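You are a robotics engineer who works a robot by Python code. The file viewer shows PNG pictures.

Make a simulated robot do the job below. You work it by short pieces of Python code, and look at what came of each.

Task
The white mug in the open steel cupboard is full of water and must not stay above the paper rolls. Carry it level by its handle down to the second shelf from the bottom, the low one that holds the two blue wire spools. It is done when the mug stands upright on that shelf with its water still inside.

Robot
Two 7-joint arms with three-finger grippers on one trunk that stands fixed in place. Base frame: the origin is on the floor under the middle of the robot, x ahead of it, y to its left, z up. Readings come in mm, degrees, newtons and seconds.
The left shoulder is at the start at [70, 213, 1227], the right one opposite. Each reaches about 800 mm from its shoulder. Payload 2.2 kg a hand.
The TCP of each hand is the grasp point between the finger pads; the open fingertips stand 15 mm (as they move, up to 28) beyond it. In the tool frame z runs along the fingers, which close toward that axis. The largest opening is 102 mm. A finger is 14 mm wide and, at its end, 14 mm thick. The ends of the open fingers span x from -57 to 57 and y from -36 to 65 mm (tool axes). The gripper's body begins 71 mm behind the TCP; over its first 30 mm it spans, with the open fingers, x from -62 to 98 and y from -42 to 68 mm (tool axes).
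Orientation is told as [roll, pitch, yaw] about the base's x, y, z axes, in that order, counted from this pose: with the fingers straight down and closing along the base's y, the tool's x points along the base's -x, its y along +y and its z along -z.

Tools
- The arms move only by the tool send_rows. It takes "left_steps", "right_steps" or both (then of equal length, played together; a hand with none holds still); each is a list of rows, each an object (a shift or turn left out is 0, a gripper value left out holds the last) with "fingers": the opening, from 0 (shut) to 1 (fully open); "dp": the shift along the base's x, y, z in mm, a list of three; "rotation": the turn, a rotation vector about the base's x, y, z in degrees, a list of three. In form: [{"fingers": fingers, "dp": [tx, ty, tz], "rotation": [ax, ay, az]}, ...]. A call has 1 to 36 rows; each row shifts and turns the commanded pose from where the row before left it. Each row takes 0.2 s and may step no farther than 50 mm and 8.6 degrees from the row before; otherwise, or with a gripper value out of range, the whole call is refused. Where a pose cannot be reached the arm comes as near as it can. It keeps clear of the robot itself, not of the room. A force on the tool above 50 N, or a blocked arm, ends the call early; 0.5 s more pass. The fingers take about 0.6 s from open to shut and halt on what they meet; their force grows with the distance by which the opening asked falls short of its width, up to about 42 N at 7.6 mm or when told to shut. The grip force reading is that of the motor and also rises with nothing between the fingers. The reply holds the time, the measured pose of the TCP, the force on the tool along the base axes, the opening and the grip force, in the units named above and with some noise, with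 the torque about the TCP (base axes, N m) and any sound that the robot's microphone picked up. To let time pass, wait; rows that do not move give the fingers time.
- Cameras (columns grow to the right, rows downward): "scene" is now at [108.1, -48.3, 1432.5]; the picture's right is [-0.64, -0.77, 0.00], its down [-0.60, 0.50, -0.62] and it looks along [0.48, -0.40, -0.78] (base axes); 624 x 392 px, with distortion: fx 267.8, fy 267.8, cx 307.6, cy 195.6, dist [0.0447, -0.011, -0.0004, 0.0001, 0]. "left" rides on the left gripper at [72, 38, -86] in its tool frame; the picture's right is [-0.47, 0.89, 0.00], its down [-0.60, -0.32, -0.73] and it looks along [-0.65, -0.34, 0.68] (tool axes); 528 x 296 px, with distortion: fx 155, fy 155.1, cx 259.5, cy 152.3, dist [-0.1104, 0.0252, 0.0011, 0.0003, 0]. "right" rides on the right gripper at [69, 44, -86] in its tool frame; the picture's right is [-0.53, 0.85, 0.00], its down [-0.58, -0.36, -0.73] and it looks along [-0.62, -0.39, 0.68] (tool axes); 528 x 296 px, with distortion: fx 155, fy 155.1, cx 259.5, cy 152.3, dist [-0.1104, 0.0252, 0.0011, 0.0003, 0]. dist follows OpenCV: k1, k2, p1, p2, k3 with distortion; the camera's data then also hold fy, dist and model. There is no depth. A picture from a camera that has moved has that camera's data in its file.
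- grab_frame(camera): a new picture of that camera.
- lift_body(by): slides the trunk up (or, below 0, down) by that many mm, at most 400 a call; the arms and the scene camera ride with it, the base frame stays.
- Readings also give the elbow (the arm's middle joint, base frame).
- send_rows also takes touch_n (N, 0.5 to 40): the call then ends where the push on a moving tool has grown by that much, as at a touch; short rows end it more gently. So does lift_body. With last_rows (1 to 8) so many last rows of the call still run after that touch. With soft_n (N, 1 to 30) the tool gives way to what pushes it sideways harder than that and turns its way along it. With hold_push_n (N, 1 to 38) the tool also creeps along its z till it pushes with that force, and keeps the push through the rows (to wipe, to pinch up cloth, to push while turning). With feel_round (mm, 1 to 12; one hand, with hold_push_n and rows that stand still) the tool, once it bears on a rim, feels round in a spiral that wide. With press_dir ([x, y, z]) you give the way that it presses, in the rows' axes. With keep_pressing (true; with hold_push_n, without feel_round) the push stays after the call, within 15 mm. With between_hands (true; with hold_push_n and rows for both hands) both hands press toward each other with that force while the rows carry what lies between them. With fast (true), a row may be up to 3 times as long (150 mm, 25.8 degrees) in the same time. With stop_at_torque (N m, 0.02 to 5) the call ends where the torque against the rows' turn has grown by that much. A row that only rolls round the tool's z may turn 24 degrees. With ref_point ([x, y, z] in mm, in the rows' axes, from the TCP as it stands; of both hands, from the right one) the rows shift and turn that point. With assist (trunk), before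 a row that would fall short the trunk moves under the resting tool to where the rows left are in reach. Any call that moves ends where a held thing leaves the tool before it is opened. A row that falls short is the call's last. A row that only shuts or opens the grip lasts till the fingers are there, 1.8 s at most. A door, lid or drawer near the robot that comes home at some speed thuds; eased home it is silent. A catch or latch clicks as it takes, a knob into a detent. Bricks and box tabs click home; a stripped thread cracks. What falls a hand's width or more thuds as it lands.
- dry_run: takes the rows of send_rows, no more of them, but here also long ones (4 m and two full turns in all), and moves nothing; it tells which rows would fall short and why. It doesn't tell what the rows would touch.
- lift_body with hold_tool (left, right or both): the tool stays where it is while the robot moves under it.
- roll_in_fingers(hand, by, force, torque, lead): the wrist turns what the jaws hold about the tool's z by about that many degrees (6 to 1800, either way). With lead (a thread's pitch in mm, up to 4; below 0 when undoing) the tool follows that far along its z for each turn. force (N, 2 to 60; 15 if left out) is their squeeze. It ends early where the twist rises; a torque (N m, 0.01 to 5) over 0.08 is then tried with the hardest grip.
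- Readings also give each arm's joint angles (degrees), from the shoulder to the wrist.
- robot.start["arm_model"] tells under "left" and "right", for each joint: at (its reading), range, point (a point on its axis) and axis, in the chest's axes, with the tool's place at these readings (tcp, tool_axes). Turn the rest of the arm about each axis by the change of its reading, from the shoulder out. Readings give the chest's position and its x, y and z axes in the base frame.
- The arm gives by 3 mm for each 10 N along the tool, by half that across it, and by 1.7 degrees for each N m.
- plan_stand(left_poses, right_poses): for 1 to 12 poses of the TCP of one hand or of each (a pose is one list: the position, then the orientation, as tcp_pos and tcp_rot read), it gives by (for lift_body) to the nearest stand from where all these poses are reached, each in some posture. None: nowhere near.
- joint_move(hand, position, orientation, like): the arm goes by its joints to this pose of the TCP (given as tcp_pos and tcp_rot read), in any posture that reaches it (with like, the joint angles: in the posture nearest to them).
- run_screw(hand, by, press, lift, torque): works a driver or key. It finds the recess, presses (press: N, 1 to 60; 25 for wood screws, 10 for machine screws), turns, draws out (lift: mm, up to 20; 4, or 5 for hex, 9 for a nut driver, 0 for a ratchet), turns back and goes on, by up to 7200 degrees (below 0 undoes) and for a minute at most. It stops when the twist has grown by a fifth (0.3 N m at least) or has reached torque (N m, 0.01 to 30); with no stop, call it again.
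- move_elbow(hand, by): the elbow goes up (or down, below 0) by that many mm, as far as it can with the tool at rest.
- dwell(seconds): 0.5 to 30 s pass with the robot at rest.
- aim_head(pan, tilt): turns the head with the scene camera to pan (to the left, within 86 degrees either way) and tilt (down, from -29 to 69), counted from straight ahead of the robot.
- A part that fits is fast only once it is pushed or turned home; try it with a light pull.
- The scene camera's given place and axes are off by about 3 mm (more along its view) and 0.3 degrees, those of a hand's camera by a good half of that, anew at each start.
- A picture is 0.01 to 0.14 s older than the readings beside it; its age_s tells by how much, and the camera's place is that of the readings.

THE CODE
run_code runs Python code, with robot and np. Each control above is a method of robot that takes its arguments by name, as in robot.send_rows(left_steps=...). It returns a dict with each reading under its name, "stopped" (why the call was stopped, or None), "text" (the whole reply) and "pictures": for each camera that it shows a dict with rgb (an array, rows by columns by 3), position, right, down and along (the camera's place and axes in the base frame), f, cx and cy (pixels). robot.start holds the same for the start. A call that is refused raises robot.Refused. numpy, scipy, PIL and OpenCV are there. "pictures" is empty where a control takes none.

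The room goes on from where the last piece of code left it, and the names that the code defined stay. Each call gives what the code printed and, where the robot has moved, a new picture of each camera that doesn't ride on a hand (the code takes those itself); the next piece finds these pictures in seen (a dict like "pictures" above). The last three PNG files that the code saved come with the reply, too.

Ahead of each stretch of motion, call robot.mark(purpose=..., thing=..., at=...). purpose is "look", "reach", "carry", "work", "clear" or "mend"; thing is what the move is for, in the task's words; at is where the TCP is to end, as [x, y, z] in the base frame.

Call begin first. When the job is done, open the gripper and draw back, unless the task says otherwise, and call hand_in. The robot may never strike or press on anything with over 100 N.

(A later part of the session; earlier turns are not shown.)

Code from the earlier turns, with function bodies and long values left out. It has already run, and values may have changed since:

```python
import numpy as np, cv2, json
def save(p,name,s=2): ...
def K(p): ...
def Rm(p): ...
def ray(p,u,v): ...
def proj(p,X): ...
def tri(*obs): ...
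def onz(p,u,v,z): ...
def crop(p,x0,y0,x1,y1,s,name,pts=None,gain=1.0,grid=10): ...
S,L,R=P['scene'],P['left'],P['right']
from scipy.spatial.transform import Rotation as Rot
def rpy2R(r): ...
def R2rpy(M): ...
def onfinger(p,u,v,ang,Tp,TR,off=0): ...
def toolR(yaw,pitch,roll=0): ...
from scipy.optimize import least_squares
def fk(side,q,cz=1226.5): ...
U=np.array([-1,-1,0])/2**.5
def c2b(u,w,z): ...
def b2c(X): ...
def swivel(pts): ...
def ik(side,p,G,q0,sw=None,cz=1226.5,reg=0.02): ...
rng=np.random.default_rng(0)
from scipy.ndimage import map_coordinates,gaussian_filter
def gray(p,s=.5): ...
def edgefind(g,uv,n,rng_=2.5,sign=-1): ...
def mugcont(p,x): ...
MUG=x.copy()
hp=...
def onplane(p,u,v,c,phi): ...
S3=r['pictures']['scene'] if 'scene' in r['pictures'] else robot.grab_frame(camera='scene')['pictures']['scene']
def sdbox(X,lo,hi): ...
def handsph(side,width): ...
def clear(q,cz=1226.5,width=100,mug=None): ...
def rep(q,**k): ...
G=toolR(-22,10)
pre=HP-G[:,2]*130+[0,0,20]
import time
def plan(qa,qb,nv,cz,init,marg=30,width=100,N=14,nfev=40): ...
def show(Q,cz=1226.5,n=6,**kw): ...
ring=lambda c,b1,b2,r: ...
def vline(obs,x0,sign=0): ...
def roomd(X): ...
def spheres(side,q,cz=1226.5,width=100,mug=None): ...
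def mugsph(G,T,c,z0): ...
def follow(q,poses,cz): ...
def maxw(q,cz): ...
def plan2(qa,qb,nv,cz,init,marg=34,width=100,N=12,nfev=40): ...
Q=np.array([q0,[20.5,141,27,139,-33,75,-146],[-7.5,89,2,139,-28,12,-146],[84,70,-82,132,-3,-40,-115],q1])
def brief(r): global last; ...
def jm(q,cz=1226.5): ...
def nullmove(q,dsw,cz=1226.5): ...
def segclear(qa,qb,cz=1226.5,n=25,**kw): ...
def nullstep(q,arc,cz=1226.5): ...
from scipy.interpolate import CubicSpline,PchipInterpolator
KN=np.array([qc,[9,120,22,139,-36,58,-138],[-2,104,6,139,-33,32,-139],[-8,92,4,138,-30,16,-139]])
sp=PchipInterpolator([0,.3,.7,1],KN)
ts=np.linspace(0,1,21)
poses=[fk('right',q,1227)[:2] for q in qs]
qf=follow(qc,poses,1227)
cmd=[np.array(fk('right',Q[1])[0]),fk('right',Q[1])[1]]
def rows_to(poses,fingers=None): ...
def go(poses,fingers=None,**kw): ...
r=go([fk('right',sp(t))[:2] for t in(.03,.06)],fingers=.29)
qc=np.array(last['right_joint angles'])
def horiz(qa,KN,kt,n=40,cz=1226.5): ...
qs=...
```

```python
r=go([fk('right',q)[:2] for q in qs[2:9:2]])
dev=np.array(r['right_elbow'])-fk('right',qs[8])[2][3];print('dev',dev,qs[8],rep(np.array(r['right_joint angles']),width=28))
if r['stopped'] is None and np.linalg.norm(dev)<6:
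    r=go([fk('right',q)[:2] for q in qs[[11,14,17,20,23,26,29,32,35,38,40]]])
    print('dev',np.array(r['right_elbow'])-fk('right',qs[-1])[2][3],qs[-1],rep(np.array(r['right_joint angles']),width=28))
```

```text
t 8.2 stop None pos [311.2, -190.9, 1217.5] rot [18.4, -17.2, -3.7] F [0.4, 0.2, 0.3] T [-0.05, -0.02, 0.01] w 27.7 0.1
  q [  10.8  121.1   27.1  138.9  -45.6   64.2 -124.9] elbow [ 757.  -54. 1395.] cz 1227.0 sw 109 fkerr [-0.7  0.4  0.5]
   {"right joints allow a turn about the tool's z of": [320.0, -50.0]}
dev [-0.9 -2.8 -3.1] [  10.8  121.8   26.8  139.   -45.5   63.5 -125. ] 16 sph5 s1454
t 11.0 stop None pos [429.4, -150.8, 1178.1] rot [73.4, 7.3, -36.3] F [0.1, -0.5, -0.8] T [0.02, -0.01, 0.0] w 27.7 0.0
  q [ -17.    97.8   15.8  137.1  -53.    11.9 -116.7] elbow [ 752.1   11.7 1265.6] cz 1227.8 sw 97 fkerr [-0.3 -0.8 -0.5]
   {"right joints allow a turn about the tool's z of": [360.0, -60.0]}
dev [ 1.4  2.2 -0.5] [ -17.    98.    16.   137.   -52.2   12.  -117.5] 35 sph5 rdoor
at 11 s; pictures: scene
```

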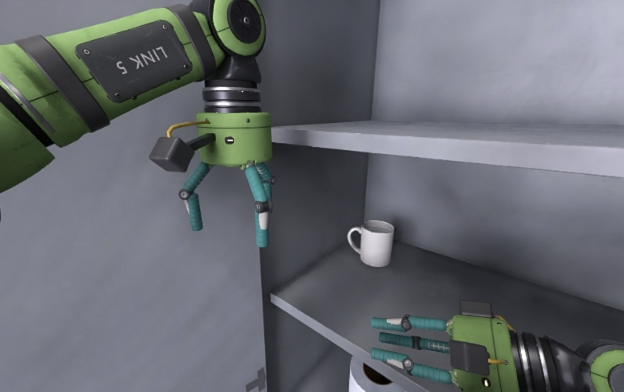

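```python
from scipy.spatial.transform import Slerp
qc=np.array(last['right_joint angles']);CZ2=1386.5
def lin(A,B,n):
    sl=Slerp([0,1],Rot.from_matrix([A[1],B[1]]));return [(A[0]+(B[0]-A[0])*t,sl(t).as_matrix()) for t in np.linspace(0,1,n+1)[1:]]
def smin(q):
    P_,M,pts,ax=fk('right',q);return np.linalg.svd(np.vstack([np.cross(ax,P_-pts).T/300,ax.T]))[1][-1]
def sim(qe,dp=np.zeros(3),verbose=False):
    A=fk('right',qc)[:2];B=fk('right',qe)[:2];B=(B[0]+dp,B[1])
    a=follow(qc,lin(A,B,24),1226.5);tr=[(q,1226.5) for q in a];q=a[-1]
    for cz in np.linspace(1226.5,CZ2,21)[1:]:q=follow(q,[B],cz)[0];tr.append((q,cz))
    tr+=[(q,CZ2) for q in follow(q,lin(B,(pre,G),24),CZ2)]
    if verbose:
        for q,cz in tr[1::2]:print(round(cz),q,b2c(fk('right',q,cz)[0]),b2c(fk('right',q,cz)[2][3]),rep(q,cz=cz,width=28),'s %.3f'%smin(q))
    return tr
for qe in([-14,82,25,133,-53,12,-117],[-6,81,27,133,-70,20,-117],[0,80,30,131,-80,24,-110],[5,79,28,130,-80,24,-110]):
    qe=np.array(qe,float);print(qe,b2c(fk('right',qe)[0]))
    for dx in(-4,0,4):
        tr=sim(qe,U*dx);print('  ',dx,tr[23][0],tr[43][0],tr[-1][0],round(min(clear(q,cz,28).min() for q,cz in tr)),round(min(smin(q) for q,cz in tr),3))
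```

```text
[ -14.   82.   25.  133.  -53.   12. -117.] [ 292.2   38.9 1268.2]
   -4 [  -5.2   81.    16.9  132.8  -59.4   12.8 -111.1] [ -12.2   50.2    7.1  126.5  -63.5   26.2 -141.7] [  29.7   -2.6  -30.5   90.6  -49.8  -66.3 -125.6] 12 0.052
   0 [  -5.9   78.6   18.9  133.   -62.8   15.3 -108.3] [ -12.9   48.5    9.   126.7  -64.8   28.3 -140.8] [  30.1   -2.   -31.2   90.6  -49.4  -66.8 -125.2] 10 0.051
   4 [  -6.4   76.5   20.7  133.2  -65.    17.7 -106.6] [ -13.6   47.1   10.7  126.9  -65.6   30.  -140.3] [  30.2   -1.8  -31.4   90.6  -49.2  -66.9 -125. ] 8 0.051
[  -6.   81.   27.  133.  -70.   20. -117.] [ 300.6   39.2 1301.4]
   -4 [   5.1   78.2   17.5  132.8  -75.5   23.  -112.7] [ -11.9   50.9   13.6  131.3  -75.8   28.9 -146.7] [  49.7  -63.4   63.    90.5 -173.3    2.4  -80. ] -106 0.031
   0 [   3.9   76.5   19.8  133.   -75.5   24.9 -113. ] [ -12.6   49.6   15.2  131.5  -75.6   30.5 -147.1] [  49.7  -63.4   63.    90.5 -173.2    2.4  -80.1] -106 0.034
   4 [   3.7   74.5   21.4  133.2  -76.    27.4 -113. ] [ -13.1   48.    16.8  131.7  -75.8   32.5 -147.2] [  49.8  -63.4   63.1   90.5 -173.     2.4  -80.3] -106 0.027
[   0.   80.   30.  131.  -80.   24. -110.] [ 317.2   61.1 1347.9]
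   -4 [  51.6   97.8  -31.2  130.9  -49.3    7.7 -135.1] [ 147.2  106.7 -152.2  133.7  -15.6    5.9 -200.6] [ 212.2  235.7 -144.7   90.5  -73.1  -12.3 -168.3] -93 0.03
   0 [  56.    98.4  -35.5  131.   -45.5    8.1 -138.9] [ 144.3  107.  -149.4  133.8  -12.9    6.6 -203.1] [ 216.6  238.6 -136.9   90.5  -69.7   -8.4 -175.5] -95 0.026
   4 [  59.7   99.   -39.1  131.1  -41.8    8.6 -142.4] [ 141.5  107.3 -146.7  134.   -10.9    7.3 -205. ] [ 219.5  240.  -132.3   90.5  -65.2   -6.4 -182. ] -98 0.035
[   5.   79.   28.  130.  -80.   24. -110.] [ 323.3   63.9 1369.3]
   -4 [  56.7   97.3  -33.8  129.9  -45.6    7.3 -138.5] [ 147.4  108.2 -149.3  133.9  -12.8    6.8 -202.6] [ 217.   238.8 -136.4   90.5  -69.3   -8.2 -176.2] -97 0.035
   0 [  61.    97.9  -38.1  130.   -41.9    7.7 -142. ] [ 144.8  108.5 -146.8  134.   -10.6    7.5 -204.7] [ 219.8  240.2 -131.9   90.5  -64.7   -6.2 -182.8] -98 0.038
   4 [  65.    98.5  -41.8  130.1  -38.9    8.3 -144.9] [ 142.3  108.8 -144.4  134.2   -9.1    8.2 -206. ] [ 221.2  240.8 -129.6   90.5  -61.    -5.3 -187.4] -98 0.029
at 11 s; pictures: none, as the robot has not moved
```

```python
from scipy.sparse import lil_matrix
def nvec(q):
    P_,M,pts,ax=fk('right',q);J=np.vstack([np.cross(ax,P_-pts).T/300,ax.T]);u_,s,vt=np.linalg.svd(J);n=vt[-1];n=n*np.sign(np.linalg.det(np.vstack([J,n])));return n,s[-1]
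def rv(A,B): return np.degrees(cv2.Rodrigues(A@B.T)[0].ravel()) if False else Rot.from_matrix(A@B.T).as_rotvec(degrees=True)
nA,nH,nB=8,8,18;N=nA+nH+nB
czs=np.r_[[1226.5]*(nA+1),np.linspace(1226.5,CZ2,nH+1)[1:],[CZ2]*nB]
KN=np.array([qc,[-8,81,12,133,-55,14,-115],[0,52,0,126,-65,20,-125],[48,14,-58,92,-30,-84,-108]])
init=np.array([np.interp(np.arange(N+1),[0,nA,nA+nH,N],KN[:,j]) for j in range(7)]).T
def resid(v,ret=False):
    Qs=np.vstack([qc,v.reshape(-1,7)]);F=[fk('right',q,c) for q,c in zip(Qs,czs)];R_=[]
    for k in range(1,N+1):
        dq=Qs[k]-Qs[k-1];n,s=nvec((Qs[k]+Qs[k-1])/2);hold=nA<k<=nA+nH
        d=clear(Qs[k],czs[k],28).min(0)
        r=[[8*n@dq,400*max(.07-s,0)],(F[k][0]-F[k-1][0])*(8 if hold else .25),rv(F[k][1],F[k-1][1])*(20 if hold else .6),.25*dq,np.maximum(32-d,0)**2/12,.8*(Qs[k+1]-2*Qs[k]+Qs[k-1]) if k not in(nA,nA+nH,N) else np.zeros(7)]
        if k==N:r+=[3*(F[k][0]-pre),8*rv(F[k][1],G),[.5*(swivel(F[k][2])-45)]]
        R_.append(np.concatenate(r))
    return R_ if ret else np.concatenate(R_)
R_=resid(init[1:].ravel(),True);sp_=lil_matrix((sum(map(len,R_)),7*N));i=0
for k,r_ in enumerate(R_):sp_[i:i+len(r_),max(0,k-1)*7:min(N,k+2)*7]=1;i+=len(r_)
t0=time.time()
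from scipy.optimize._numdiff import approx_derivative,group_columns
grp=group_columns(sp_.tocsr())
s=least_squares(resid,init[1:].ravel(),jac=lambda v:approx_derivative(resid,v,method='2-point',abs_step=1e-4,sparsity=(sp_.tocsr(),grp)).toarray(),max_nfev=60,ftol=1e-4)
QT=np.vstack([qc,s.x.reshape(-1,7)]);print(s.cost,time.time()-t0)
for q,cz in zip(QT,czs):print(round(cz),q,b2c(fk('right',q,cz)[0]),b2c(fk('right',q,cz)[2][3]),rep(q,cz=cz,width=28),'s %.3f'%smin(q))
```

```text
451.2090592973567 12.171362400054932
1226 [ -17.    97.8   15.8  137.1  -53.    11.9 -116.7] [ 275.4  -17.2 1176.3] [ 755.    12.1 1265. ] 35 sph5 rdoor s 0.091
1226 [ -11.9   98.7   13.8  135.4  -52.7   15.9 -112.2] [ 278.5   -7.7 1185. ] [ 756.4    9.8 1272. ] 33 sph5 rdoor s 0.106
1226 [  -7.1   98.6   11.9  133.7  -52.4   19.9 -108.4] [ 283.1    2.  1193.7] [ 759.3    7.2 1273.7] 29 sph5 rdoor s 0.109
1226 [  -3.    96.1   10.3  132.   -52.2   23.8 -106. ] [ 288.2   11.6 1202. ] [ 763.6    5.8 1262. ] 25 sph5 rdoor s 0.089
1226 [  -0.7   88.3    9.9  130.1  -52.1   27.1 -105.1] [ 291.2   20.4 1210.3] [ 766.5    6.1 1222.1] 22 sph5 rdoor s 0.057
1226 [   1.1   82.7    7.7  128.3  -48.    26.9 -107.9] [ 289.9   28.4 1215.3] [ 764.5    5.3 1192.5] 24 sph5 rdoor s 0.083
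1226 [   5.1   81.2    2.9  126.9  -45.9   25.6 -107.6] [ 286.3   36.5 1216.2] [ 761.2    6.8 1184.7] 27 sph5 rdoor s 0.094
1226 [   9.7   81.1   -2.5  125.9  -45.6   23.8 -104.8] [ 281.7   44.7 1215.9] [ 758.1    9.1 1184.4] 29 sph5 s1107 s 0.096
1226 [  14.5   80.8   -8.1  125.1  -46.6   21.8 -100.5] [ 276.6   52.7 1214.9] [ 754.5   11.6 1183.1] 28 sph5 s1107 s 0.105
1246 [   9.5   78.9   -6.1  125.   -46.4   21.5 -104.2] [ 276.5   52.7 1214.9] [ 755.     8.8 1191. ] 33 sph5 rdoor s 0.122
1266 [   5.8   76.5   -5.1  124.6  -47.    21.6 -107.4] [ 276.5   52.7 1214.9] [ 754.8    5.2 1196.9] 32 sph5 rdoor s 0.146
1286 [   3.1   73.8   -4.8  124.   -47.7   22.  -110.4] [ 276.4   52.8 1214.9] [ 754.1    0.7 1202. ] 30 sph5 rdoor s 0.173
1306 [   1.    71.    -4.9  123.   -48.5   22.8 -113.4] [ 276.4   52.8 1214.9] [ 752.9   -4.6 1206.6] 29 sph5 rdoor s 0.201
1326 [  -0.7   68.1   -5.3  121.8  -49.3   23.7 -116.5] [ 276.3   52.8 1214.9] [ 751.1  -10.8 1211.2] 28 sph5 rdoor s 0.228
1346 [  -2.1   65.1   -5.8  120.3  -49.9   24.9 -119.6] [ 276.3   52.8 1214.9] [ 748.9  -17.7 1215.9] 28 sph5 rdoor s 0.253
1366 [  -3.2   62.1   -6.3  118.5  -50.4   26.3 -122.8] [ 276.3   52.8 1214.9] [ 746.2  -25.4 1221.1] 30 sph5 rdoor s 0.271
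1386 [  -4.2   59.1   -6.7  116.5  -50.8   27.9 -126.1] [ 276.3   52.8 1214.9] [ 742.9  -33.5 1226.9] 32 sph25 rdoor s 0.284
1386 [  -0.5   59.4  -11.9  116.5  -52.2   22.2 -120.7] [ 262.7   58.5 1214.7] [ 735.7  -26.7 1227.8] 40 sph5 rdoor s 0.244
1386 [   3.5   59.8  -17.2  116.4  -53.5   16.5 -115.5] [ 250.2   64.  1214.4] [ 728.3  -19.7 1229.3] 48 sph5 rdoor s 0.206
1386 [   7.7   60.1  -22.9  116.1  -54.3   11.  -110.7] [ 238.5   69.4 1214.1] [ 720.4  -12.6 1231.4] 57 sph5 rdoor s 0.173
1386 [  12.2   60.3  -28.9  115.5  -54.3    5.7 -106.6] [ 227.5   74.8 1213.7] [ 712.    -5.2 1233.9] 63 sph53 s1107 s 0.146
1386 [  17.    60.3  -34.9  114.8  -53.     0.5 -103.7] [ 217.    80.  1213.2] [ 702.9    2.  1236.6] 60 sph12 s1107 s 0.132
1386 [  21.6   59.9  -40.8  114.2  -50.4   -4.7 -102.3] [ 206.7   85.2 1212.7] [ 693.     8.6 1238.7] 57 sph12 s1107 s 0.131
1386 [  25.9   59.   -46.   113.6  -46.5  -10.  -102.3] [ 196.5   90.3 1212.1] [ 682.2   14.2 1239.4] 55 sph12 s1107 s 0.144
1386 [  29.6   57.4  -50.3  113.3  -41.8  -15.7 -103.4] [ 186.2   95.3 1211.6] [ 670.1   18.6 1238.2] 54 sph12 s1107 s 0.167
1386 [  32.6   55.3  -53.6  113.   -37.   -21.9 -105.2] [ 175.8  100.1 1211. ] [ 656.5   21.6 1235. ] 54 sph12 s1107 s 0.199
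1386 [  34.9   52.5  -55.8  112.8  -32.5  -28.6 -107.3] [ 165.3  104.6 1210.5] [ 640.9   23.2 1229.9] 55 sph12 s1107 s 0.235
1386 [  36.8   49.1  -57.1  112.3  -28.7  -35.6 -109.2] [ 154.9  108.8 1210. ] [ 623.1   23.1 1223.2] 59 sph12 s1107 s 0.272
1386 [  38.2   45.1  -57.6  111.5  -25.9  -42.9 -110.9] [ 144.6  112.8 1209.5] [ 603.    21.  1215.3] 56 sph19 s1107 s 0.310
1386 [  39.4   40.5  -57.5  110.   -24.4  -50.2 -112.2] [ 134.6  116.3 1209.1] [ 580.4   16.8 1207. ] 47 sph19 s1107 s 0.346
1386 [  40.4   35.5  -57.1  107.7  -24.1  -57.2 -112.9] [ 124.9  119.5 1208.7] [ 555.7   10.2 1199.1] 39 sph19 s1107 s 0.379
1386 [  41.4   30.1  -56.6  104.6  -25.   -63.9 -112.9] [ 115.6  122.1 1208.3] [ 529.4    1.2 1192.3] 32 sph19 s1107 s 0.409
1386 [  42.4   24.5  -56.   100.6  -27.1  -70.1 -112.1] [ 107.1  123.9 1207.9] [ 502.3  -10.1 1187.5] 28 sph19 s1107 s 0.432
1386 [  43.2   18.8  -55.5   95.9  -30.   -76.  -110.3] [ 100.4  123.3 1205.3] [ 475.7  -23.9 1184.2] 30 sph19 s1107 s 0.442
1386 [  44.2   13.2  -55.    90.6  -33.3  -81.6 -107.9] [  95.6  120.9 1202.6] [ 450.1  -38.8 1183.7] 38 sph5 s1107 s 0.434
at 11 s; pictures: none, as the robot has not moved
```

```python
def followd(q,poses,cz,lam=0.0,its=3):
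    out=[]
    for p,G_ in poses:
        for it in range(its):
            P_,M,pts,ax=fk('right',q,cz);J=np.vstack([np.cross(ax,P_-pts).T/300,ax.T]);e=np.r_[(p-P_)/300,Rot.from_matrix(G_@M.T).as_rotvec()]
            q=q+np.degrees(J.T@np.linalg.solve(J@J.T+lam**2*np.eye(6),e))
        out.append(q)
    return np.array(out)
PA=[fk('right',q)[:2] for q in QT[:nA+1]]
def dense(Ps,n): return [x for a,b in zip(Ps[:-1],Ps[1:]) for x in lin(a,b,n)]
for lam,sub in((0,2),(0,4),(.05,2),(.15,2),(.15,4)):
    o=[]
    for k in range(10):
        dp=rng.normal(0,1.,3);dr=Rot.from_rotvec(rng.normal(0,.25,3),degrees=True).as_matrix()
        a=followd(qc,[(p+dp,dr@M) for p,M in dense(PA,sub)],1226.5,lam)
        o.append((round(a[-1][0]),round(a[-1][1]),round(min(clear(q,1226.5,28).min() for q in a))))
    print(lam,sub,o)
print(cmd[0],PA[0][0],rv(cmd[1],PA[0][1]))
print(robot.dry_run(right_steps=rows_to(PA[1:]))['text'])
```

```text
0 2 [(18, 83, 22), (18, 83, 22), (18, 83, 22), (20, 84, 22), (16, 82, 22), (13, 81, 22), (15, 82, 22), (13, 80, 22), (-22, 95, 22), (12, 79, 16)]
0 4 [(12, 78, 10), (14, 81, 23), (11, 78, 10), (16, 82, 22), (21, 83, 22), (18, 83, 22), (11, 78, 9), (15, 81, 22), (-22, 96, 22), (15, 81, 22)]
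0.05 2 [(15, 81, 22), (12, 80, 20), (14, 81, 23), (17, 82, 22), (16, 82, 22), (12, 79, 16), (14, 81, 23), (14, 81, 23), (13, 80, 23), (20, 83, 22)]
0.15 2 [(14, 82, 22), (14, 82, 22), (14, 82, 22), (12, 81, 22), (12, 81, 22), (14, 82, 22), (13, 82, 22), (11, 80, 21), (13, 82, 21), (13, 82, 22)]
0.15 4 [(12, 81, 22), (13, 81, 23), (14, 81, 22), (13, 81, 22), (13, 81, 22), (12, 80, 23), (11, 79, 18), (13, 81, 22), (11, 80, 21), (15, 82, 22)]
[ 429.2 -151.4 1177.4] [ 429.1 -151.6 1176.3] [-0.1 -0.2  0.2]
every row is in reach
at 11 s; pictures: scene
```

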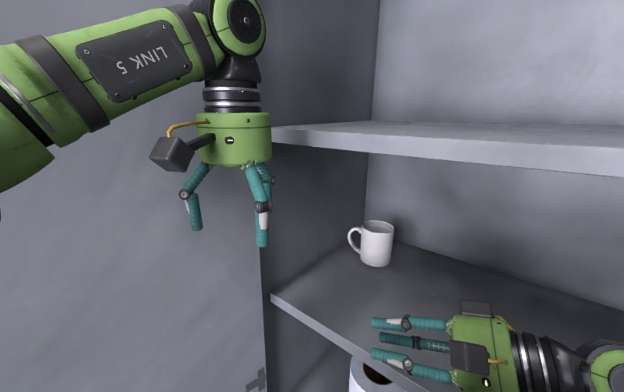

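```python
off=cmd[0]-PA[0][0]
r=go([(p+off,M) for p,M in PA[1:8]])
print(QT[7],rep(np.array(r['right_joint angles']),width=28))
```

```text
t 12.9 stop None pos [468.5, -199.5, 1217.5] rot [83.5, 31.5, -39.5] F [0.1, -0.6, -0.3] T [0.02, 0.01, 0.02] w 27.7 0.0
  q [   8.7   80.6   -1.3  126.   -46.7   24.2 -103.9] elbow [ 756.8    9.7 1182.8] cz 1227.8 sw 78 fkerr [-0.6 -0.6 -0.9]
   {"right joints allow a turn about the tool's z of": [290.0, -90.0]}
[   9.7   81.1   -2.5  125.9  -45.6   23.8 -104.8] 27 sph5 s1107
at 13 s; pictures: scene
```

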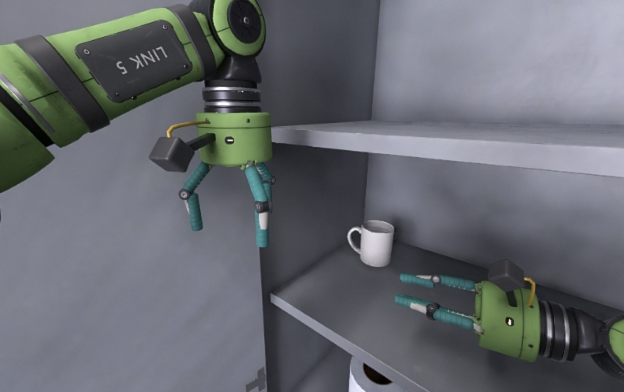

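```python
q=np.array(last['right_joint angles']);B=fk('right',q)[:2];m=99
for cz in np.linspace(1226.5,CZ2,17)[1:]:
    q=follow(q,[B],cz)[0];m=min(m,clear(q,cz,28).min())
print('pred',q,m)
R1=robot.grab_frame(camera='right')['pictures']['right']
if m>20:
    r=robot.lift_body(by=160,hold_tool='right');brief(r)
    print(rep(np.array(r['right_joint angles']),cz=r['chest position'][2],width=28),r['left_tcp_pos'])
crop(R1,0,0,528,296,2,'a.png',mugcont(R1,MUG)[0],grid=20)
```

```text
pred [  -6.4   58.6   -3.9  117.8  -53.    30.3 -128.1] 23.124172361697347
t 15.8 stop None pos [468.5, -199.1, 1217.1] rot [83.6, 31.5, -39.5] F [0.9, 0.2, 0.1] T [0.07, -0.05, -0.02] w 27.7 0.1
  q [  -6.4   58.4   -3.8  117.9  -53.4   30.2 -127.7] elbow [ 747.4  -38.3 1227. ] cz 1386.4 sw 68 fkerr [-0.2 -0.8 -1.4]
28 sph25 rdoor [474.0, 50.7, 1507.9]
at 16 s; pictures: scene, a.png
```

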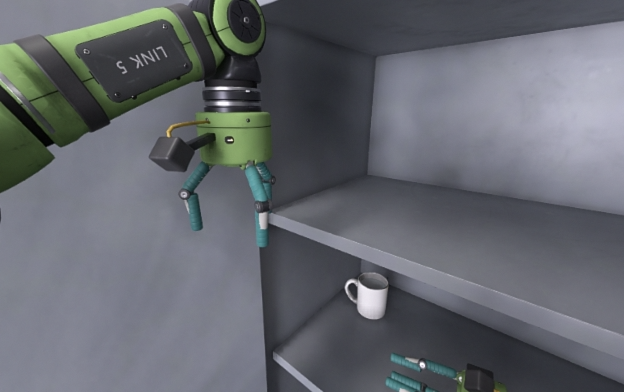

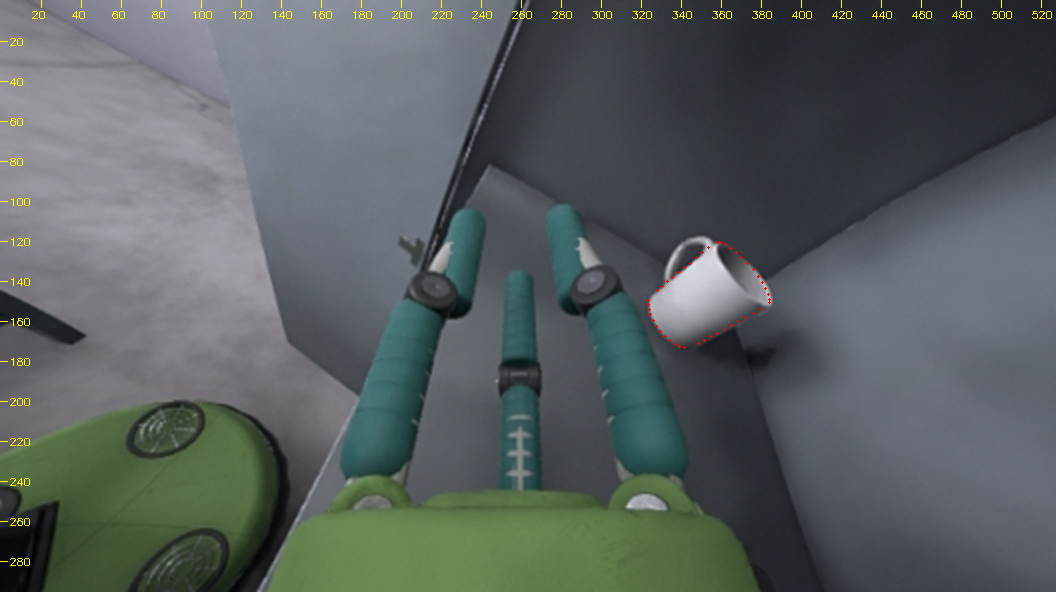

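```python
def trajopt(qc,czs,goal,init,swg=None,mug=None,width=28,marg=35,extra=None,nfev=60):
    N=len(czs)-1
    def resid(v,ret=False):
        Qs=np.vstack([qc,v.reshape(-1,7)]);F=[fk('right',q,c) for q,c in zip(Qs,czs)];R_=[]
        for k in range(1,N+1):
            dq=Qs[k]-Qs[k-1];n,s=nvec((Qs[k]+Qs[k-1])/2);d=clear(Qs[k],czs[k],width,mug).min(0)
            r=[[8*n@dq,400*max(.1-s,0)],(F[k][0]-F[k-1][0])*.25,rv(F[k][1],F[k-1][1])*.6,.25*dq,np.maximum(marg-d,0)**2/12,.8*(Qs[k+1]-2*Qs[k]+Qs[k-1]) if k<N else np.zeros(7)]
            if k==N:r+=[3*(F[k][0]-goal[0]),8*rv(F[k][1],goal[1]),[.3*(swivel(F[k][2])-swg)]]
            R_.append(np.concatenate(r))
        return R_ if ret else np.concatenate(R_)
    R_=resid(init[1:].ravel(),True);sp_=lil_matrix((sum(map(len,R_)),7*N));i=0
    for k,r_ in enumerate(R_):sp_[i:i+len(r_),max(0,k-1)*7:min(N,k+2)*7]=1;i+=len(r_)
    sp_=sp_.tocsr();grp=group_columns(sp_)
    s=least_squares(resid,init[1:].ravel(),jac=lambda v:approx_derivative(resid,v,method='2-point',abs_step=1e-4,sparsity=(sp_,grp)).toarray(),max_nfev=nfev,ftol=1e-4)
    return np.vstack([qc,s.x.reshape(-1,7)])
qc=np.array(last['right_joint angles']);CZ2=1386.4
eh=np.array([np.cos(np.radians(68)),np.sin(np.radians(68)),0])
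TG=np.array([MUG[0],MUG[1],1160])+eh*73.5-3*G[:,2]
pre=TG-90*G[:,2]+[0,0,6]
QB=trajopt(qc,[CZ2]*19,(pre,G),QT[nA+nH:],45)
for q in QB:print(q,b2c(fk('right',q,CZ2)[0]),b2c(fk('right',q,CZ2)[2][3]),rep(q,cz=CZ2,width=28),'s %.3f'%smin(q))
PB=[fk('right',q,CZ2)[:2] for q in QB[1:-1]]+[(pre,G)]
rows=rows_to(PB);print([round(np.linalg.norm(a['rotation']),1) for a in rows])
print(robot.dry_run(right_steps=rows)['text'])
```

```text
[  -6.4   58.4   -3.8  117.9  -53.4   30.2 -127.7] [ 281.9   44.7 1215.7] [ 746.6  -38.6 1224.6] 28 sph25 rdoor s 0.288
[  -2.6   58.4   -8.9  117.4  -54.9   24.6 -122.3] [ 267.5   52.5 1214.4] [ 738.4  -32.4 1223.4] 37 sph25 rdoor s 0.250
[   1.3   58.4  -14.2  116.7  -56.4   19.1 -117. ] [ 253.9   60.3 1213.1] [ 729.8  -25.8 1223. ] 46 sph5 rdoor s 0.213
[   5.5   58.4  -19.8  115.8  -57.6   13.7 -111.8] [ 241.    68.1 1211.6] [ 720.8  -18.8 1223.3] 56 sph5 rdoor s 0.178
[  10.1   58.3  -25.7  114.7  -58.2    8.6 -107.2] [ 228.7   75.8 1210. ] [ 711.1  -11.3 1224.6] 60 sph53 s1107 s 0.149
[  14.9   58.2  -31.7  113.3  -57.7    3.6 -103.4] [ 216.8   83.4 1208.3] [ 700.7   -3.6 1226.6] 55 sph12 s1107 s 0.129
[  19.8   57.8  -37.8  111.8  -55.9   -1.3 -100.8] [ 205.1   91.  1206.5] [ 689.7    3.9 1228.8] 51 sph12 s1107 s 0.121
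[ 24.5  57.  -43.5 110.4 -52.6  -6.3 -99.8] [ 193.6   98.5 1204.8] [ 677.9   10.6 1230.5] 48 sph12 s1107 s 0.127
[  28.7   55.6  -48.4  109.1  -48.2  -11.4 -100.2] [ 182.1  105.9 1203. ] [ 665.    16.  1230.8] 45 sph12 s1107 s 0.145
[  32.2   53.7  -52.4  108.   -43.3  -17.  -101.4] [ 170.4  113.1 1201.2] [ 650.7   19.9 1229.2] 43 sph12 s1107 s 0.171
[  35.1   51.1  -55.3  106.9  -38.3  -23.  -103.3] [ 158.6  120.1 1199.3] [ 634.8   22.2 1225.8] 42 sph12 s1107 s 0.203
[  37.3   47.9  -57.1  105.8  -33.9  -29.5 -105.2] [ 146.8  126.8 1197.5] [ 616.9   22.7 1220.7] 43 sph12 s1107 s 0.239
[  39.    44.   -58.   104.3  -30.4  -36.2 -107. ] [ 135.   133.2 1195.8] [ 596.7   21.1 1214.3] 45 sph53 s1107 s 0.275
[  40.3   39.6  -58.1  102.2  -28.   -43.1 -108.4] [ 123.4  139.2 1194.1] [ 574.1   17.1 1207.3] 46 sph53 s1107 s 0.311
[  41.5   34.6  -57.7   99.4  -26.9  -49.8 -109.2] [ 112.2  144.8 1192.5] [ 549.2   10.7 1200.4] 40 sph19 s1107 s 0.344
[  42.6   29.2  -57.    95.7  -27.1  -56.2 -109.4] [ 101.5  149.8 1190.9] [ 522.4    1.8 1194.6] 34 sph19 s1107 s 0.373
[  43.8   23.5  -56.1   91.1  -28.5  -62.3 -108.6] [  91.8  153.7 1189.4] [ 494.4   -9.5 1191. ] 31 sph19 s1107 s 0.393
[  44.8   17.6  -55.2   85.7  -30.9  -68.1 -106.6] [  84.3  154.7 1185.7] [ 466.7  -23.6 1189. ] 33 sph19 s1107 s 0.399
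[  46.    11.8  -54.3   79.7  -33.6  -73.7 -104. ] [  79.   153.7 1182.2] [ 439.8  -38.7 1190.3] 43 sph19 s1107 s 0.385
[np.float64(5.7), np.float64(5.5), np.float64(5.3), np.float64(5.0), np.float64(4.9), np.float64(4.8), np.float64(4.8), np.float64(5.0), np.float64(5.2), np.float64(5.4), np.float64(5.7), np.float64(5.9), np.float64(6.1), np.float64(6.3), np.float64(6.5), np.float64(6.7), np.float64(7.1), np.float64(7.3)]
every row is in reach
at 16 s; pictures: scene
```

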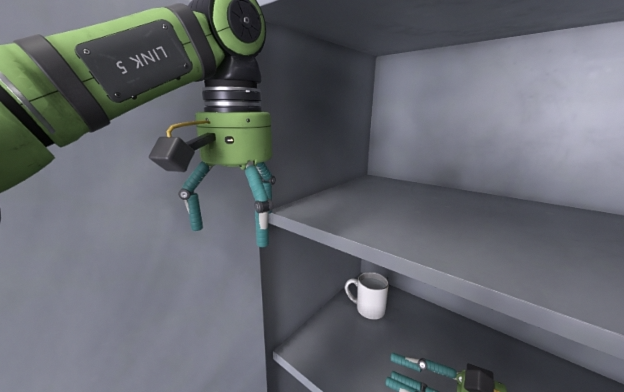

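```python
robot.mark(purpose='reach',thing='white mug handle',at=TG.tolist())
r=go(PB)
R2=robot.grab_frame(camera='right')['pictures']['right']
HX=np.array([onplane(S,u,v,MUG,68)[0] for u,v in hp])
crop(R2,0,0,528,296,2,'a.png',np.vstack([mugcont(R2,MUG)[0],proj(R2,HX)]),grid=20)
crop(R2,215,0,365,130,7,'b.png',np.vstack([mugcont(R2,MUG)[0],proj(R2,HX)]))
```

```text
t 20.1 stop None pos [689.2, -134.3, 1182.2] rot [0.8, 80.2, 158.8] F [-0.5, 0.3, 1.1] T [0.01, -0.03, 0.0] w 27.7 0.0
  q [  46.6   12.4  -55.6   79.3  -33.1  -73.8 -102.8] elbow [ 441.5  -37.3 1193.7] cz 1386.5 sw 47 fkerr [ 0.1 -1.  -2.5]
   {"right joints allow a turn about the tool's z of": [170.0, -130.0]}
at 20 s; pictures: scene, a.png, b.png
```

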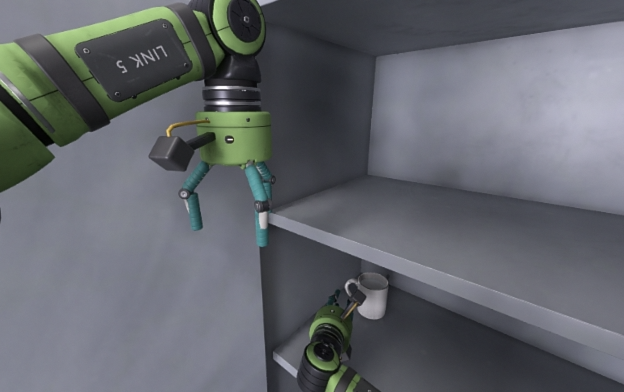

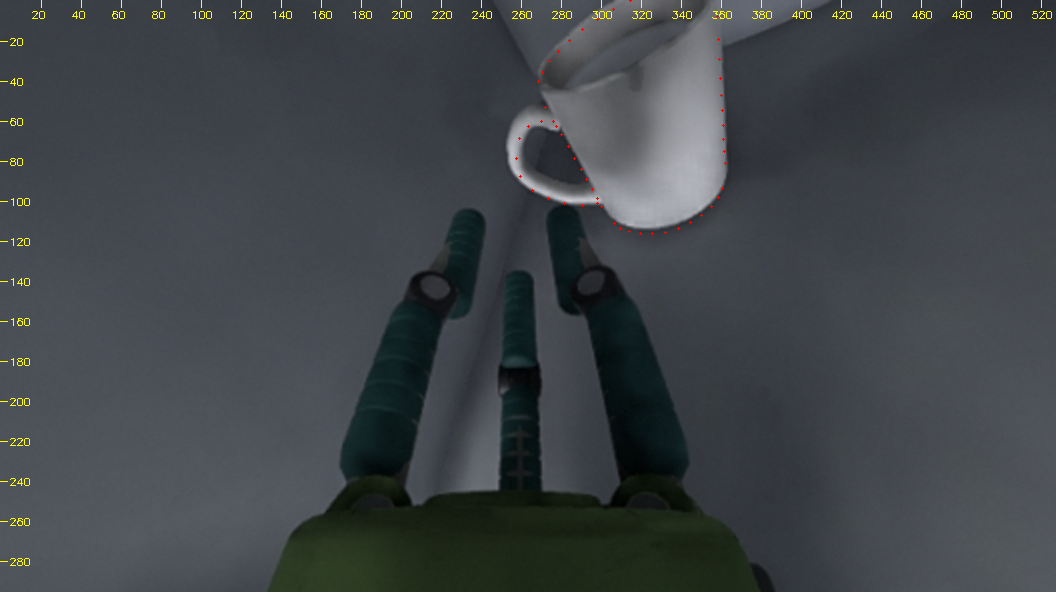

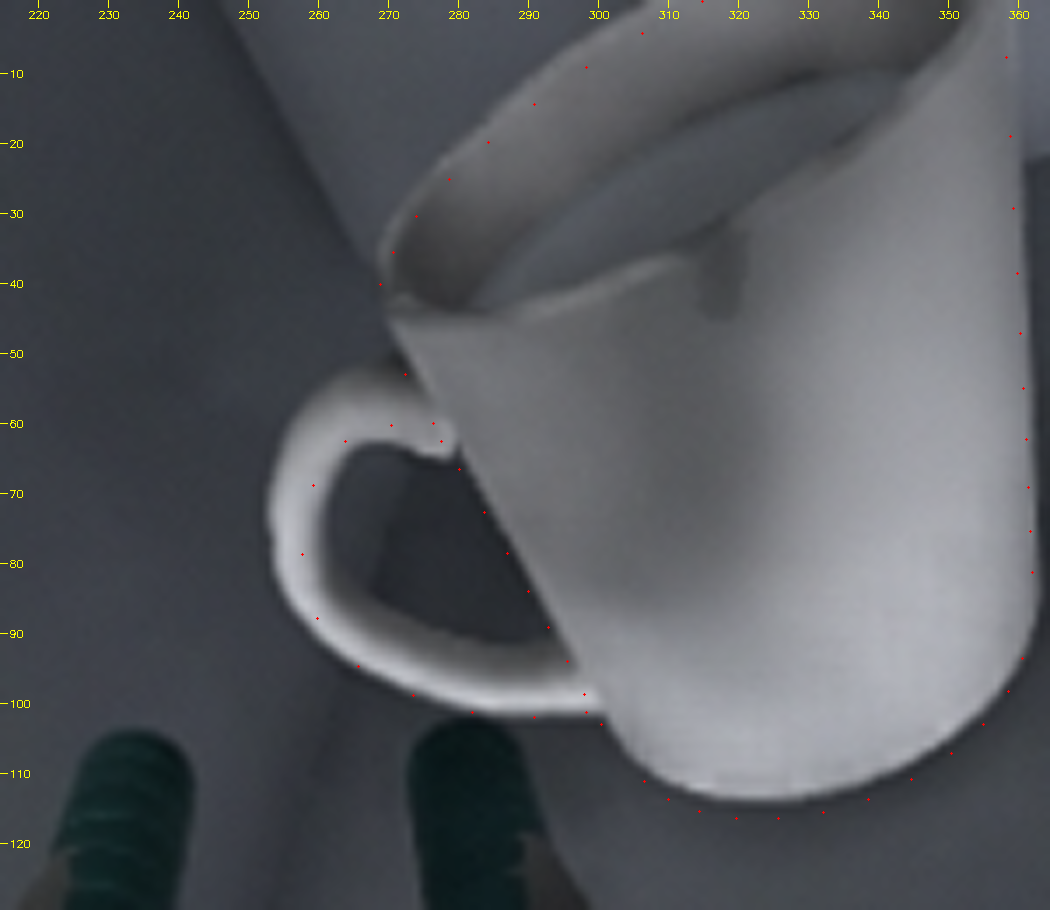

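```python
def inimg(p,uv,m=3): h,w=p['rgb'].shape[:2];return (uv[:,0]>m)&(uv[:,0]<w-m)&(uv[:,1]>m)&(uv[:,1]<h-m)
def fitmug(ps,x0,wprior):
    x=x0.copy()
    for it in range(6):
        E=[]
        for p in ps:
            uv,n=mugcont(p,x);e=edgefind(gray(p),uv,n,4.5 if it<2 else 2);E.append((p,e,n,(e[:,2]>5)&inimg(p,uv)))
        f=lambda x:np.concatenate([((mugcont(p,x)[0]-e[:,:2])*n).sum(1)*w for p,e,n,w in E]+[wprior*np.array([x[2]-x0[2],x[3]-x0[3],x[5]-x[4]-x0[5]+x0[4]])])
        s=least_squares(f,x,loss='soft_l1',f_scale=.4);x=s.x
    return x,np.std(s.fun)
print(MUG)
for ps,w in(([R2],5),([R2,R1],.05),([R2,R1,R],.01),([R2,R1,S,S3,L,R],.01)):
    x,e=fitmug(ps,MUG,w);print(len(ps),x,round(e,2))
M2=fitmug([R2,R1],MUG,.05)[0]
hp2=[(277,60),(272,57.3),(267,57.2),(262,60),(258.3,66),(256.8,73),(257.8,81),(261.5,87.5),(268,92),(277,95.3),(287,96.6),(297,96.5)]
for phi in range(60,80,2):
    X=np.array([onplane(R2,u,v,M2,phi)[0] for u,v in hp2]);sc=[]
    for p,dd in((R1,0),(S,1),(S3,1),(L,1)):
        uv=proj(p,X[3:-2]+dd*np.r_[MUG[:2]-M2[:2],(MUG[4:]-M2[4:]).mean()]);sc.append(map_coordinates(gray(p),[uv[:,1],uv[:,0]],order=1).mean())
    print(phi,np.array(sc),np.array([onplane(R2,u,v,M2,phi)[1] for u,v in hp2]).round(),(X[:,2]-M2[4]).round())
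def fingerpts(r,pic,zs=(21,5,-10)):
    Tp=np.array(r['right_tcp_pos']);TR=rpy2R(r['right_tcp_rot']);rr=r['right_width']/2+7;X=[]
    for a in np.radians([90,210,330]):
        for z in zs:
            c=Tp+TR@[rr*np.cos(a),rr*np.sin(a),z];v=c-pic['position'];v/=np.linalg.norm(v);b=np.cross(v,TR[:,2]);b/=np.linalg.norm(b);b2=np.cross(b,v)
            X+=[c+7*(b*np.cos(t)+b2*np.sin(t)) for t in (np.linspace(0,np.pi,7) if z==zs[0] else (0,np.pi))]
    return proj(pic,X)
X=np.array([onplane(R2,u,v,M2,68)[0] for u,v in hp2])
crop(R2,210,0,370,180,6,'a.png',np.vstack([mugcont(R2,M2)[0],proj(R2,X),fingerpts(last,R2)]),gain=1.5)
crop(R1,315,105,395,180,10,'b.png',np.vstack([mugcont(R1,M2)[0],proj(R1,X)]))
```

```text
[ 746.2 -235.9   39.6   37.7 1108.7 1202.7]
1 [ 746.5 -237.5   39.6   37.7 1111.9 1205.9] 0.21
2 [ 748.5 -238.7   40.4   38.3 1109.5 1204.2] 0.56
3 [ 747.4 -237.9   40.1   37.9 1110.1 1204.4] 0.67
6 [ 745.7 -236.7   39.8   37.2 1108.7 1203.3] 0.51
60 [127.2 192.5 159.5 109. ] [41. 45. 49. 56. 63. 69. 74. 75. 71. 63. 52. 41.] [72. 77. 80. 80. 76. 70. 60. 49. 39. 28. 20. 14.]
62 [134.1 192.1 162.8 115.4] [41. 44. 49. 55. 62. 68. 73. 74. 70. 62. 52. 40.] [72. 78. 81. 81. 77. 71. 61. 51. 41. 30. 21. 15.]
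64 [137.7 190.7 165.8 120.4] [41. 44. 49. 55. 62. 67. 72. 73. 69. 62. 52. 40.] [73. 78. 81. 82. 78. 72. 63. 53. 42. 32. 23. 16.]
66 [140.9 188.8 168.6 123.9] [41. 44. 48. 54. 61. 67. 71. 72. 69. 61. 51. 40.] [74. 79. 82. 82. 79. 73. 64. 54. 44. 33. 24. 17.]
68 [140.  186.7 171.3 124.4] [41. 44. 48. 54. 61. 66. 70. 71. 68. 61. 51. 40.] [74. 80. 83. 83. 80. 74. 65. 56. 46. 35. 26. 18.]
70 [134.3 184.7 173.2 122.9] [41. 44. 48. 54. 60. 66. 70. 71. 68. 61. 51. 40.] [75. 80. 83. 84. 81. 75. 67. 57. 47. 36. 27. 19.]
72 [128.1 182.3 173.9 120.1] [41. 44. 48. 54. 60. 65. 69. 70. 67. 60. 51. 40.] [76. 81. 84. 85. 82. 76. 68. 58. 49. 38. 28. 20.]
74 [120.8 179.5 174.2 115.4] [41. 44. 48. 53. 60. 65. 69. 70. 67. 60. 51. 40.] [76. 82. 85. 86. 83. 77. 69. 60. 50. 39. 30. 22.]
76 [111.  176.8 174.4 109.6] [41. 44. 48. 53. 60. 65. 69. 70. 67. 60. 51. 40.] [77. 82. 86. 86. 84. 78. 70. 61. 52. 41. 31. 23.]
78 [102.  174.3 174.5 103.2] [41. 44. 48. 53. 60. 65. 69. 69. 66. 60. 51. 40.] [78. 83. 86. 87. 85. 80. 72. 63. 53. 42. 32. 24.]
at 20 s; pictures: a.png, b.png
```

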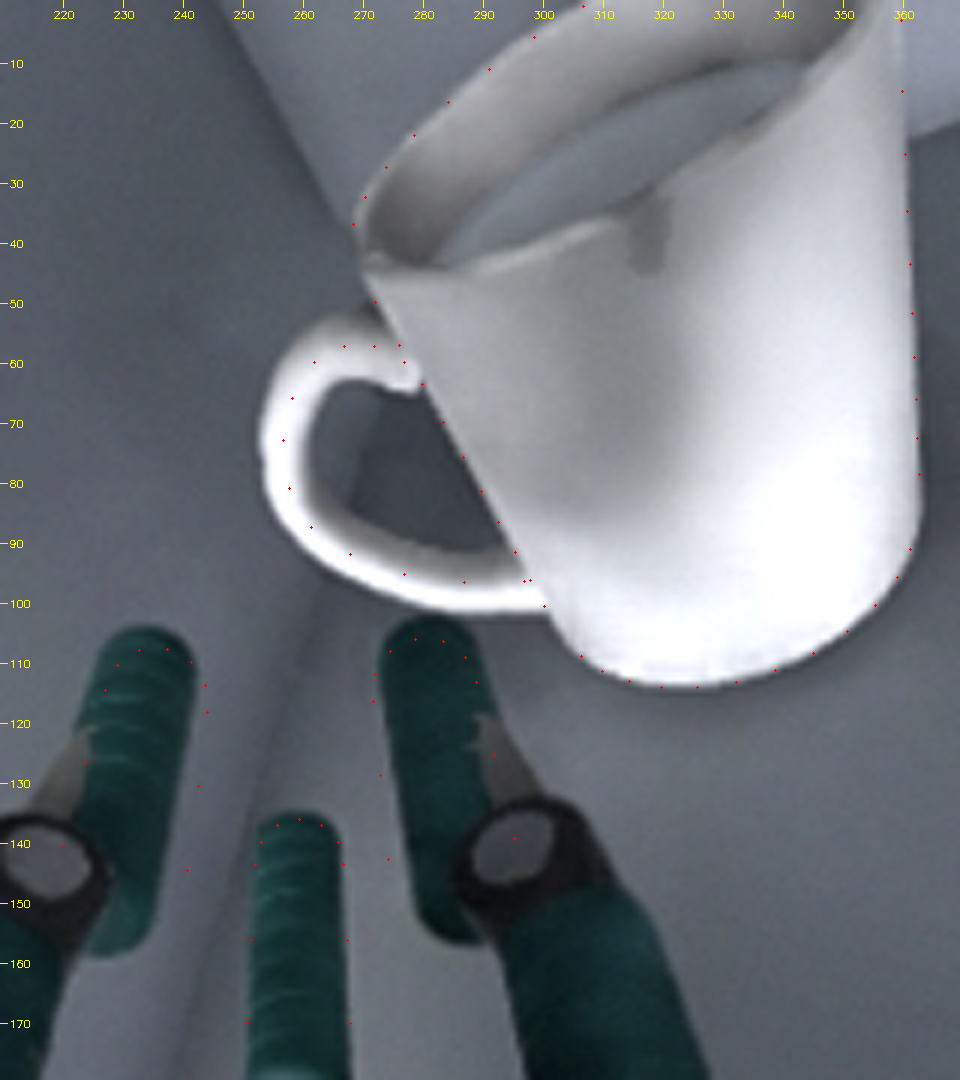

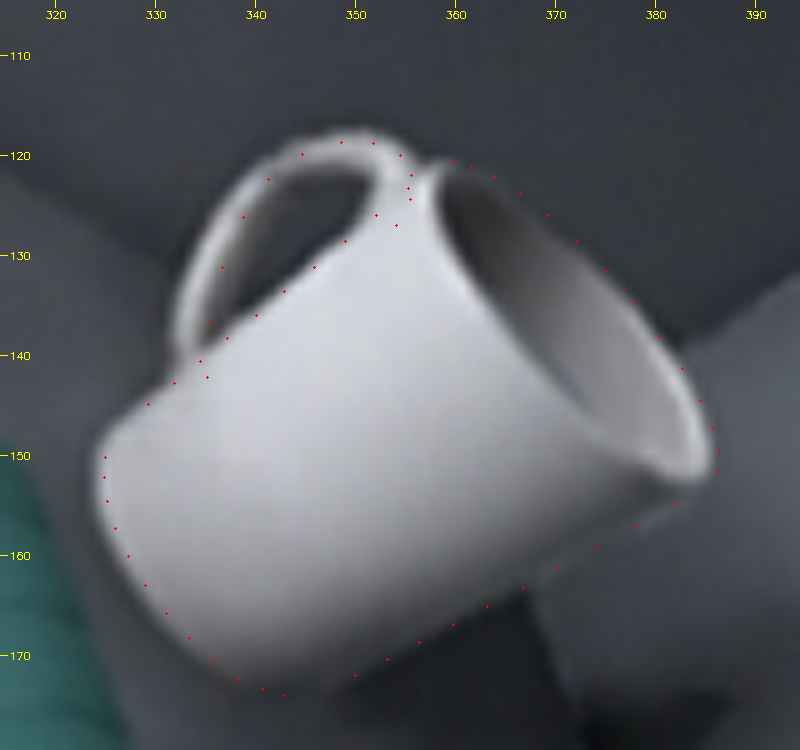

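```python
def teal(p):
    a=gaussian_filter(p['rgb'].astype(float),(.5,.5,0));return -a[...,0]
Tp=np.array(last['right_tcp_pos']);TR=rpy2R(last['right_tcp_rot'])
def fcont(x,pic=R2,Tp=Tp,TR=TR):
    rt,zt,tilt,rad=x[:4];UV=[];N=[]
    for a in (90,210,330):
        e=np.array([np.cos(np.radians(a)),np.sin(np.radians(a)),0]);c=Tp+TR@(e*rt+[0,0,zt]+np.r_[x[4:6],0]);ax=TR@(np.array([0,0,1])*np.cos(np.radians(tilt))-e*np.sin(np.radians(tilt)))
        v=c-pic['position'];v/=np.linalg.norm(v);b=np.cross(v,ax);b/=np.linalg.norm(b);b2=np.cross(b,v);it=[(c,b*np.cos(t)+b2*np.sin(t)) for t in np.linspace(0,np.pi,7)]
        for sg in(1,-1):
            outer=(sg*b)@(TR@e)>.3
            it+=[(c-ax*l,sg*b) for l in((5,10) if outer else(5,10,15,20,25,30,35))]
        for cc,d in it:
            u=proj(pic,[cc+d*rad,cc+d*(rad+1)]);UV.append(u[0]);N.append((u[1]-u[0])/np.linalg.norm(u[1]-u[0]))
    return np.array(UV),np.array(N)
x=np.array([22,22,4,7,0,0.])
for it in range(6):
    uv,n=fcont(x);e=edgefind(teal(R2),uv,n,4 if it<3 else 2)
    s=least_squares(lambda x:((fcont(x)[0]-e[:,:2])*n).sum(1)*(e[:,2]>4),x,loss='soft_l1',f_scale=.4);x=s.x
print(x,np.std(s.fun));FX=x
M3=fitmug([R2],MUG,5)[0]
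def wlevel(p,u,v,c,Ri=36):
    o,d=ray(p,u,v);oo=o[:2]-c[:2];a=d[:2]@d[:2];b=oo@d[:2];t=(-b+np.sqrt(b*b-a*(oo@oo-Ri*Ri)))/a;return (o+t*d)[2]
print('freeboard',[round(M3[5]-wlevel(R2,u,v,M3),1) for u,v in[(300,25),(315,15),(330,10.5)]])
for M_ in(M2,M3):
  for phi in(65,68,71):
    X=np.array([onplane(R2,u,v,M_,phi)[0] for u,v in hp2]);Y=(X-TG)@G
    print(phi,'tool coords (up,right,fwd):',Y[5:10].round(1).tolist())
crop(R2,210,90,320,190,8,'a.png',fcont(FX)[0],gain=2)
```

```text
[ 30.7  65.5   1.1   9.6 -24.1 -16.2] 0.3343865687197352
freeboard [np.float64(17.3), np.float64(16.0), np.float64(16.9)]
65 tool coords (up,right,fwd): [[22.7, 8.2, 5.7], [13.8, 3.8, 7.5], [3.9, 2.9, 9.3], [-6.0, 6.4, 10.9], [-16.7, 13.7, 12.4]]
68 tool coords (up,right,fwd): [[23.8, 9.0, 2.0], [15.1, 4.7, 3.5], [5.5, 3.8, 5.2], [-4.3, 7.2, 6.9], [-15.0, 14.2, 8.8]]
71 tool coords (up,right,fwd): [[24.8, 9.7, -1.7], [16.4, 5.6, -0.4], [7.0, 4.7, 1.2], [-2.7, 8.0, 3.1], [-13.3, 14.8, 5.3]]
65 tool coords (up,right,fwd): [[23.4, 8.7, 3.3], [14.6, 4.3, 5.1], [4.9, 3.4, 6.8], [-4.9, 6.9, 8.4], [-15.4, 14.1, 9.8]]
68 tool coords (up,right,fwd): [[24.5, 9.5, -0.4], [15.9, 5.2, 1.1], [6.4, 4.4, 2.7], [-3.3, 7.7, 4.4], [-13.8, 14.7, 6.3]]
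71 tool coords (up,right,fwd): [[25.5, 10.2, -4.1], [17.1, 6.1, -2.8], [7.9, 5.2, -1.2], [-1.6, 8.5, 0.6], [-12.1, 15.2, 2.8]]
at 20 s; pictures: a.png
```

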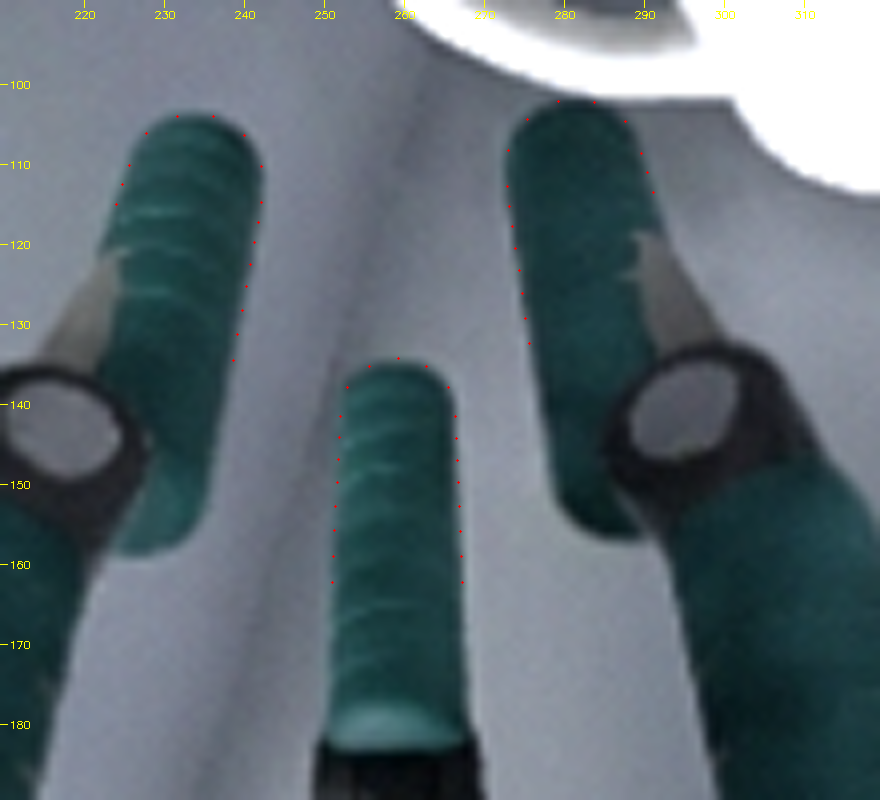

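```python
G2=toolR(-22.5,10,-6);TG2=TG+G@np.array([4,0.3,-2.5])
robot.mark(purpose='reach',thing='white mug handle',at=TG2.tolist())
mid=(TG2-45*G2[:,2],G2)
r=go(lin(tuple(cmd),mid,4)+lin(mid,(TG2,G2),5),fingers=.255,touch_n=4)
R3=robot.grab_frame(camera='right')['pictures']['right']
X=np.array([onplane(R2,u,v,M3,67)[0] for u,v in hp2])
crop(R3,0,0,528,296,2,'a.png',np.vstack([mugcont(R3,M3)[0],proj(R3,X)]),grid=20,gain=1.3)
crop(R3,200,70,340,210,7,'b.png',np.vstack([mugcont(R3,M3)[0],proj(R3,X)]),gain=1.5)
```

```text
t 24.2 stop None pos [768.9, -167.3, 1165.4] rot [30.7, 78.3, -171.4] F [-0.5, 0.1, 0.3] T [0.01, -0.01, 0.0] w 23.5 0.2
  q [ 56.9   6.  -56.3  48.4 -33.  -55.9 -99.4] elbow [ 394.   -38.2 1236.1] cz 1386.5 sw 51 fkerr [ 0.5  0.3 -0.8]
   {"right joints allow a turn about the tool's z of": [290.0, -110.0]}
at 24 s; pictures: scene, a.png, b.png
```

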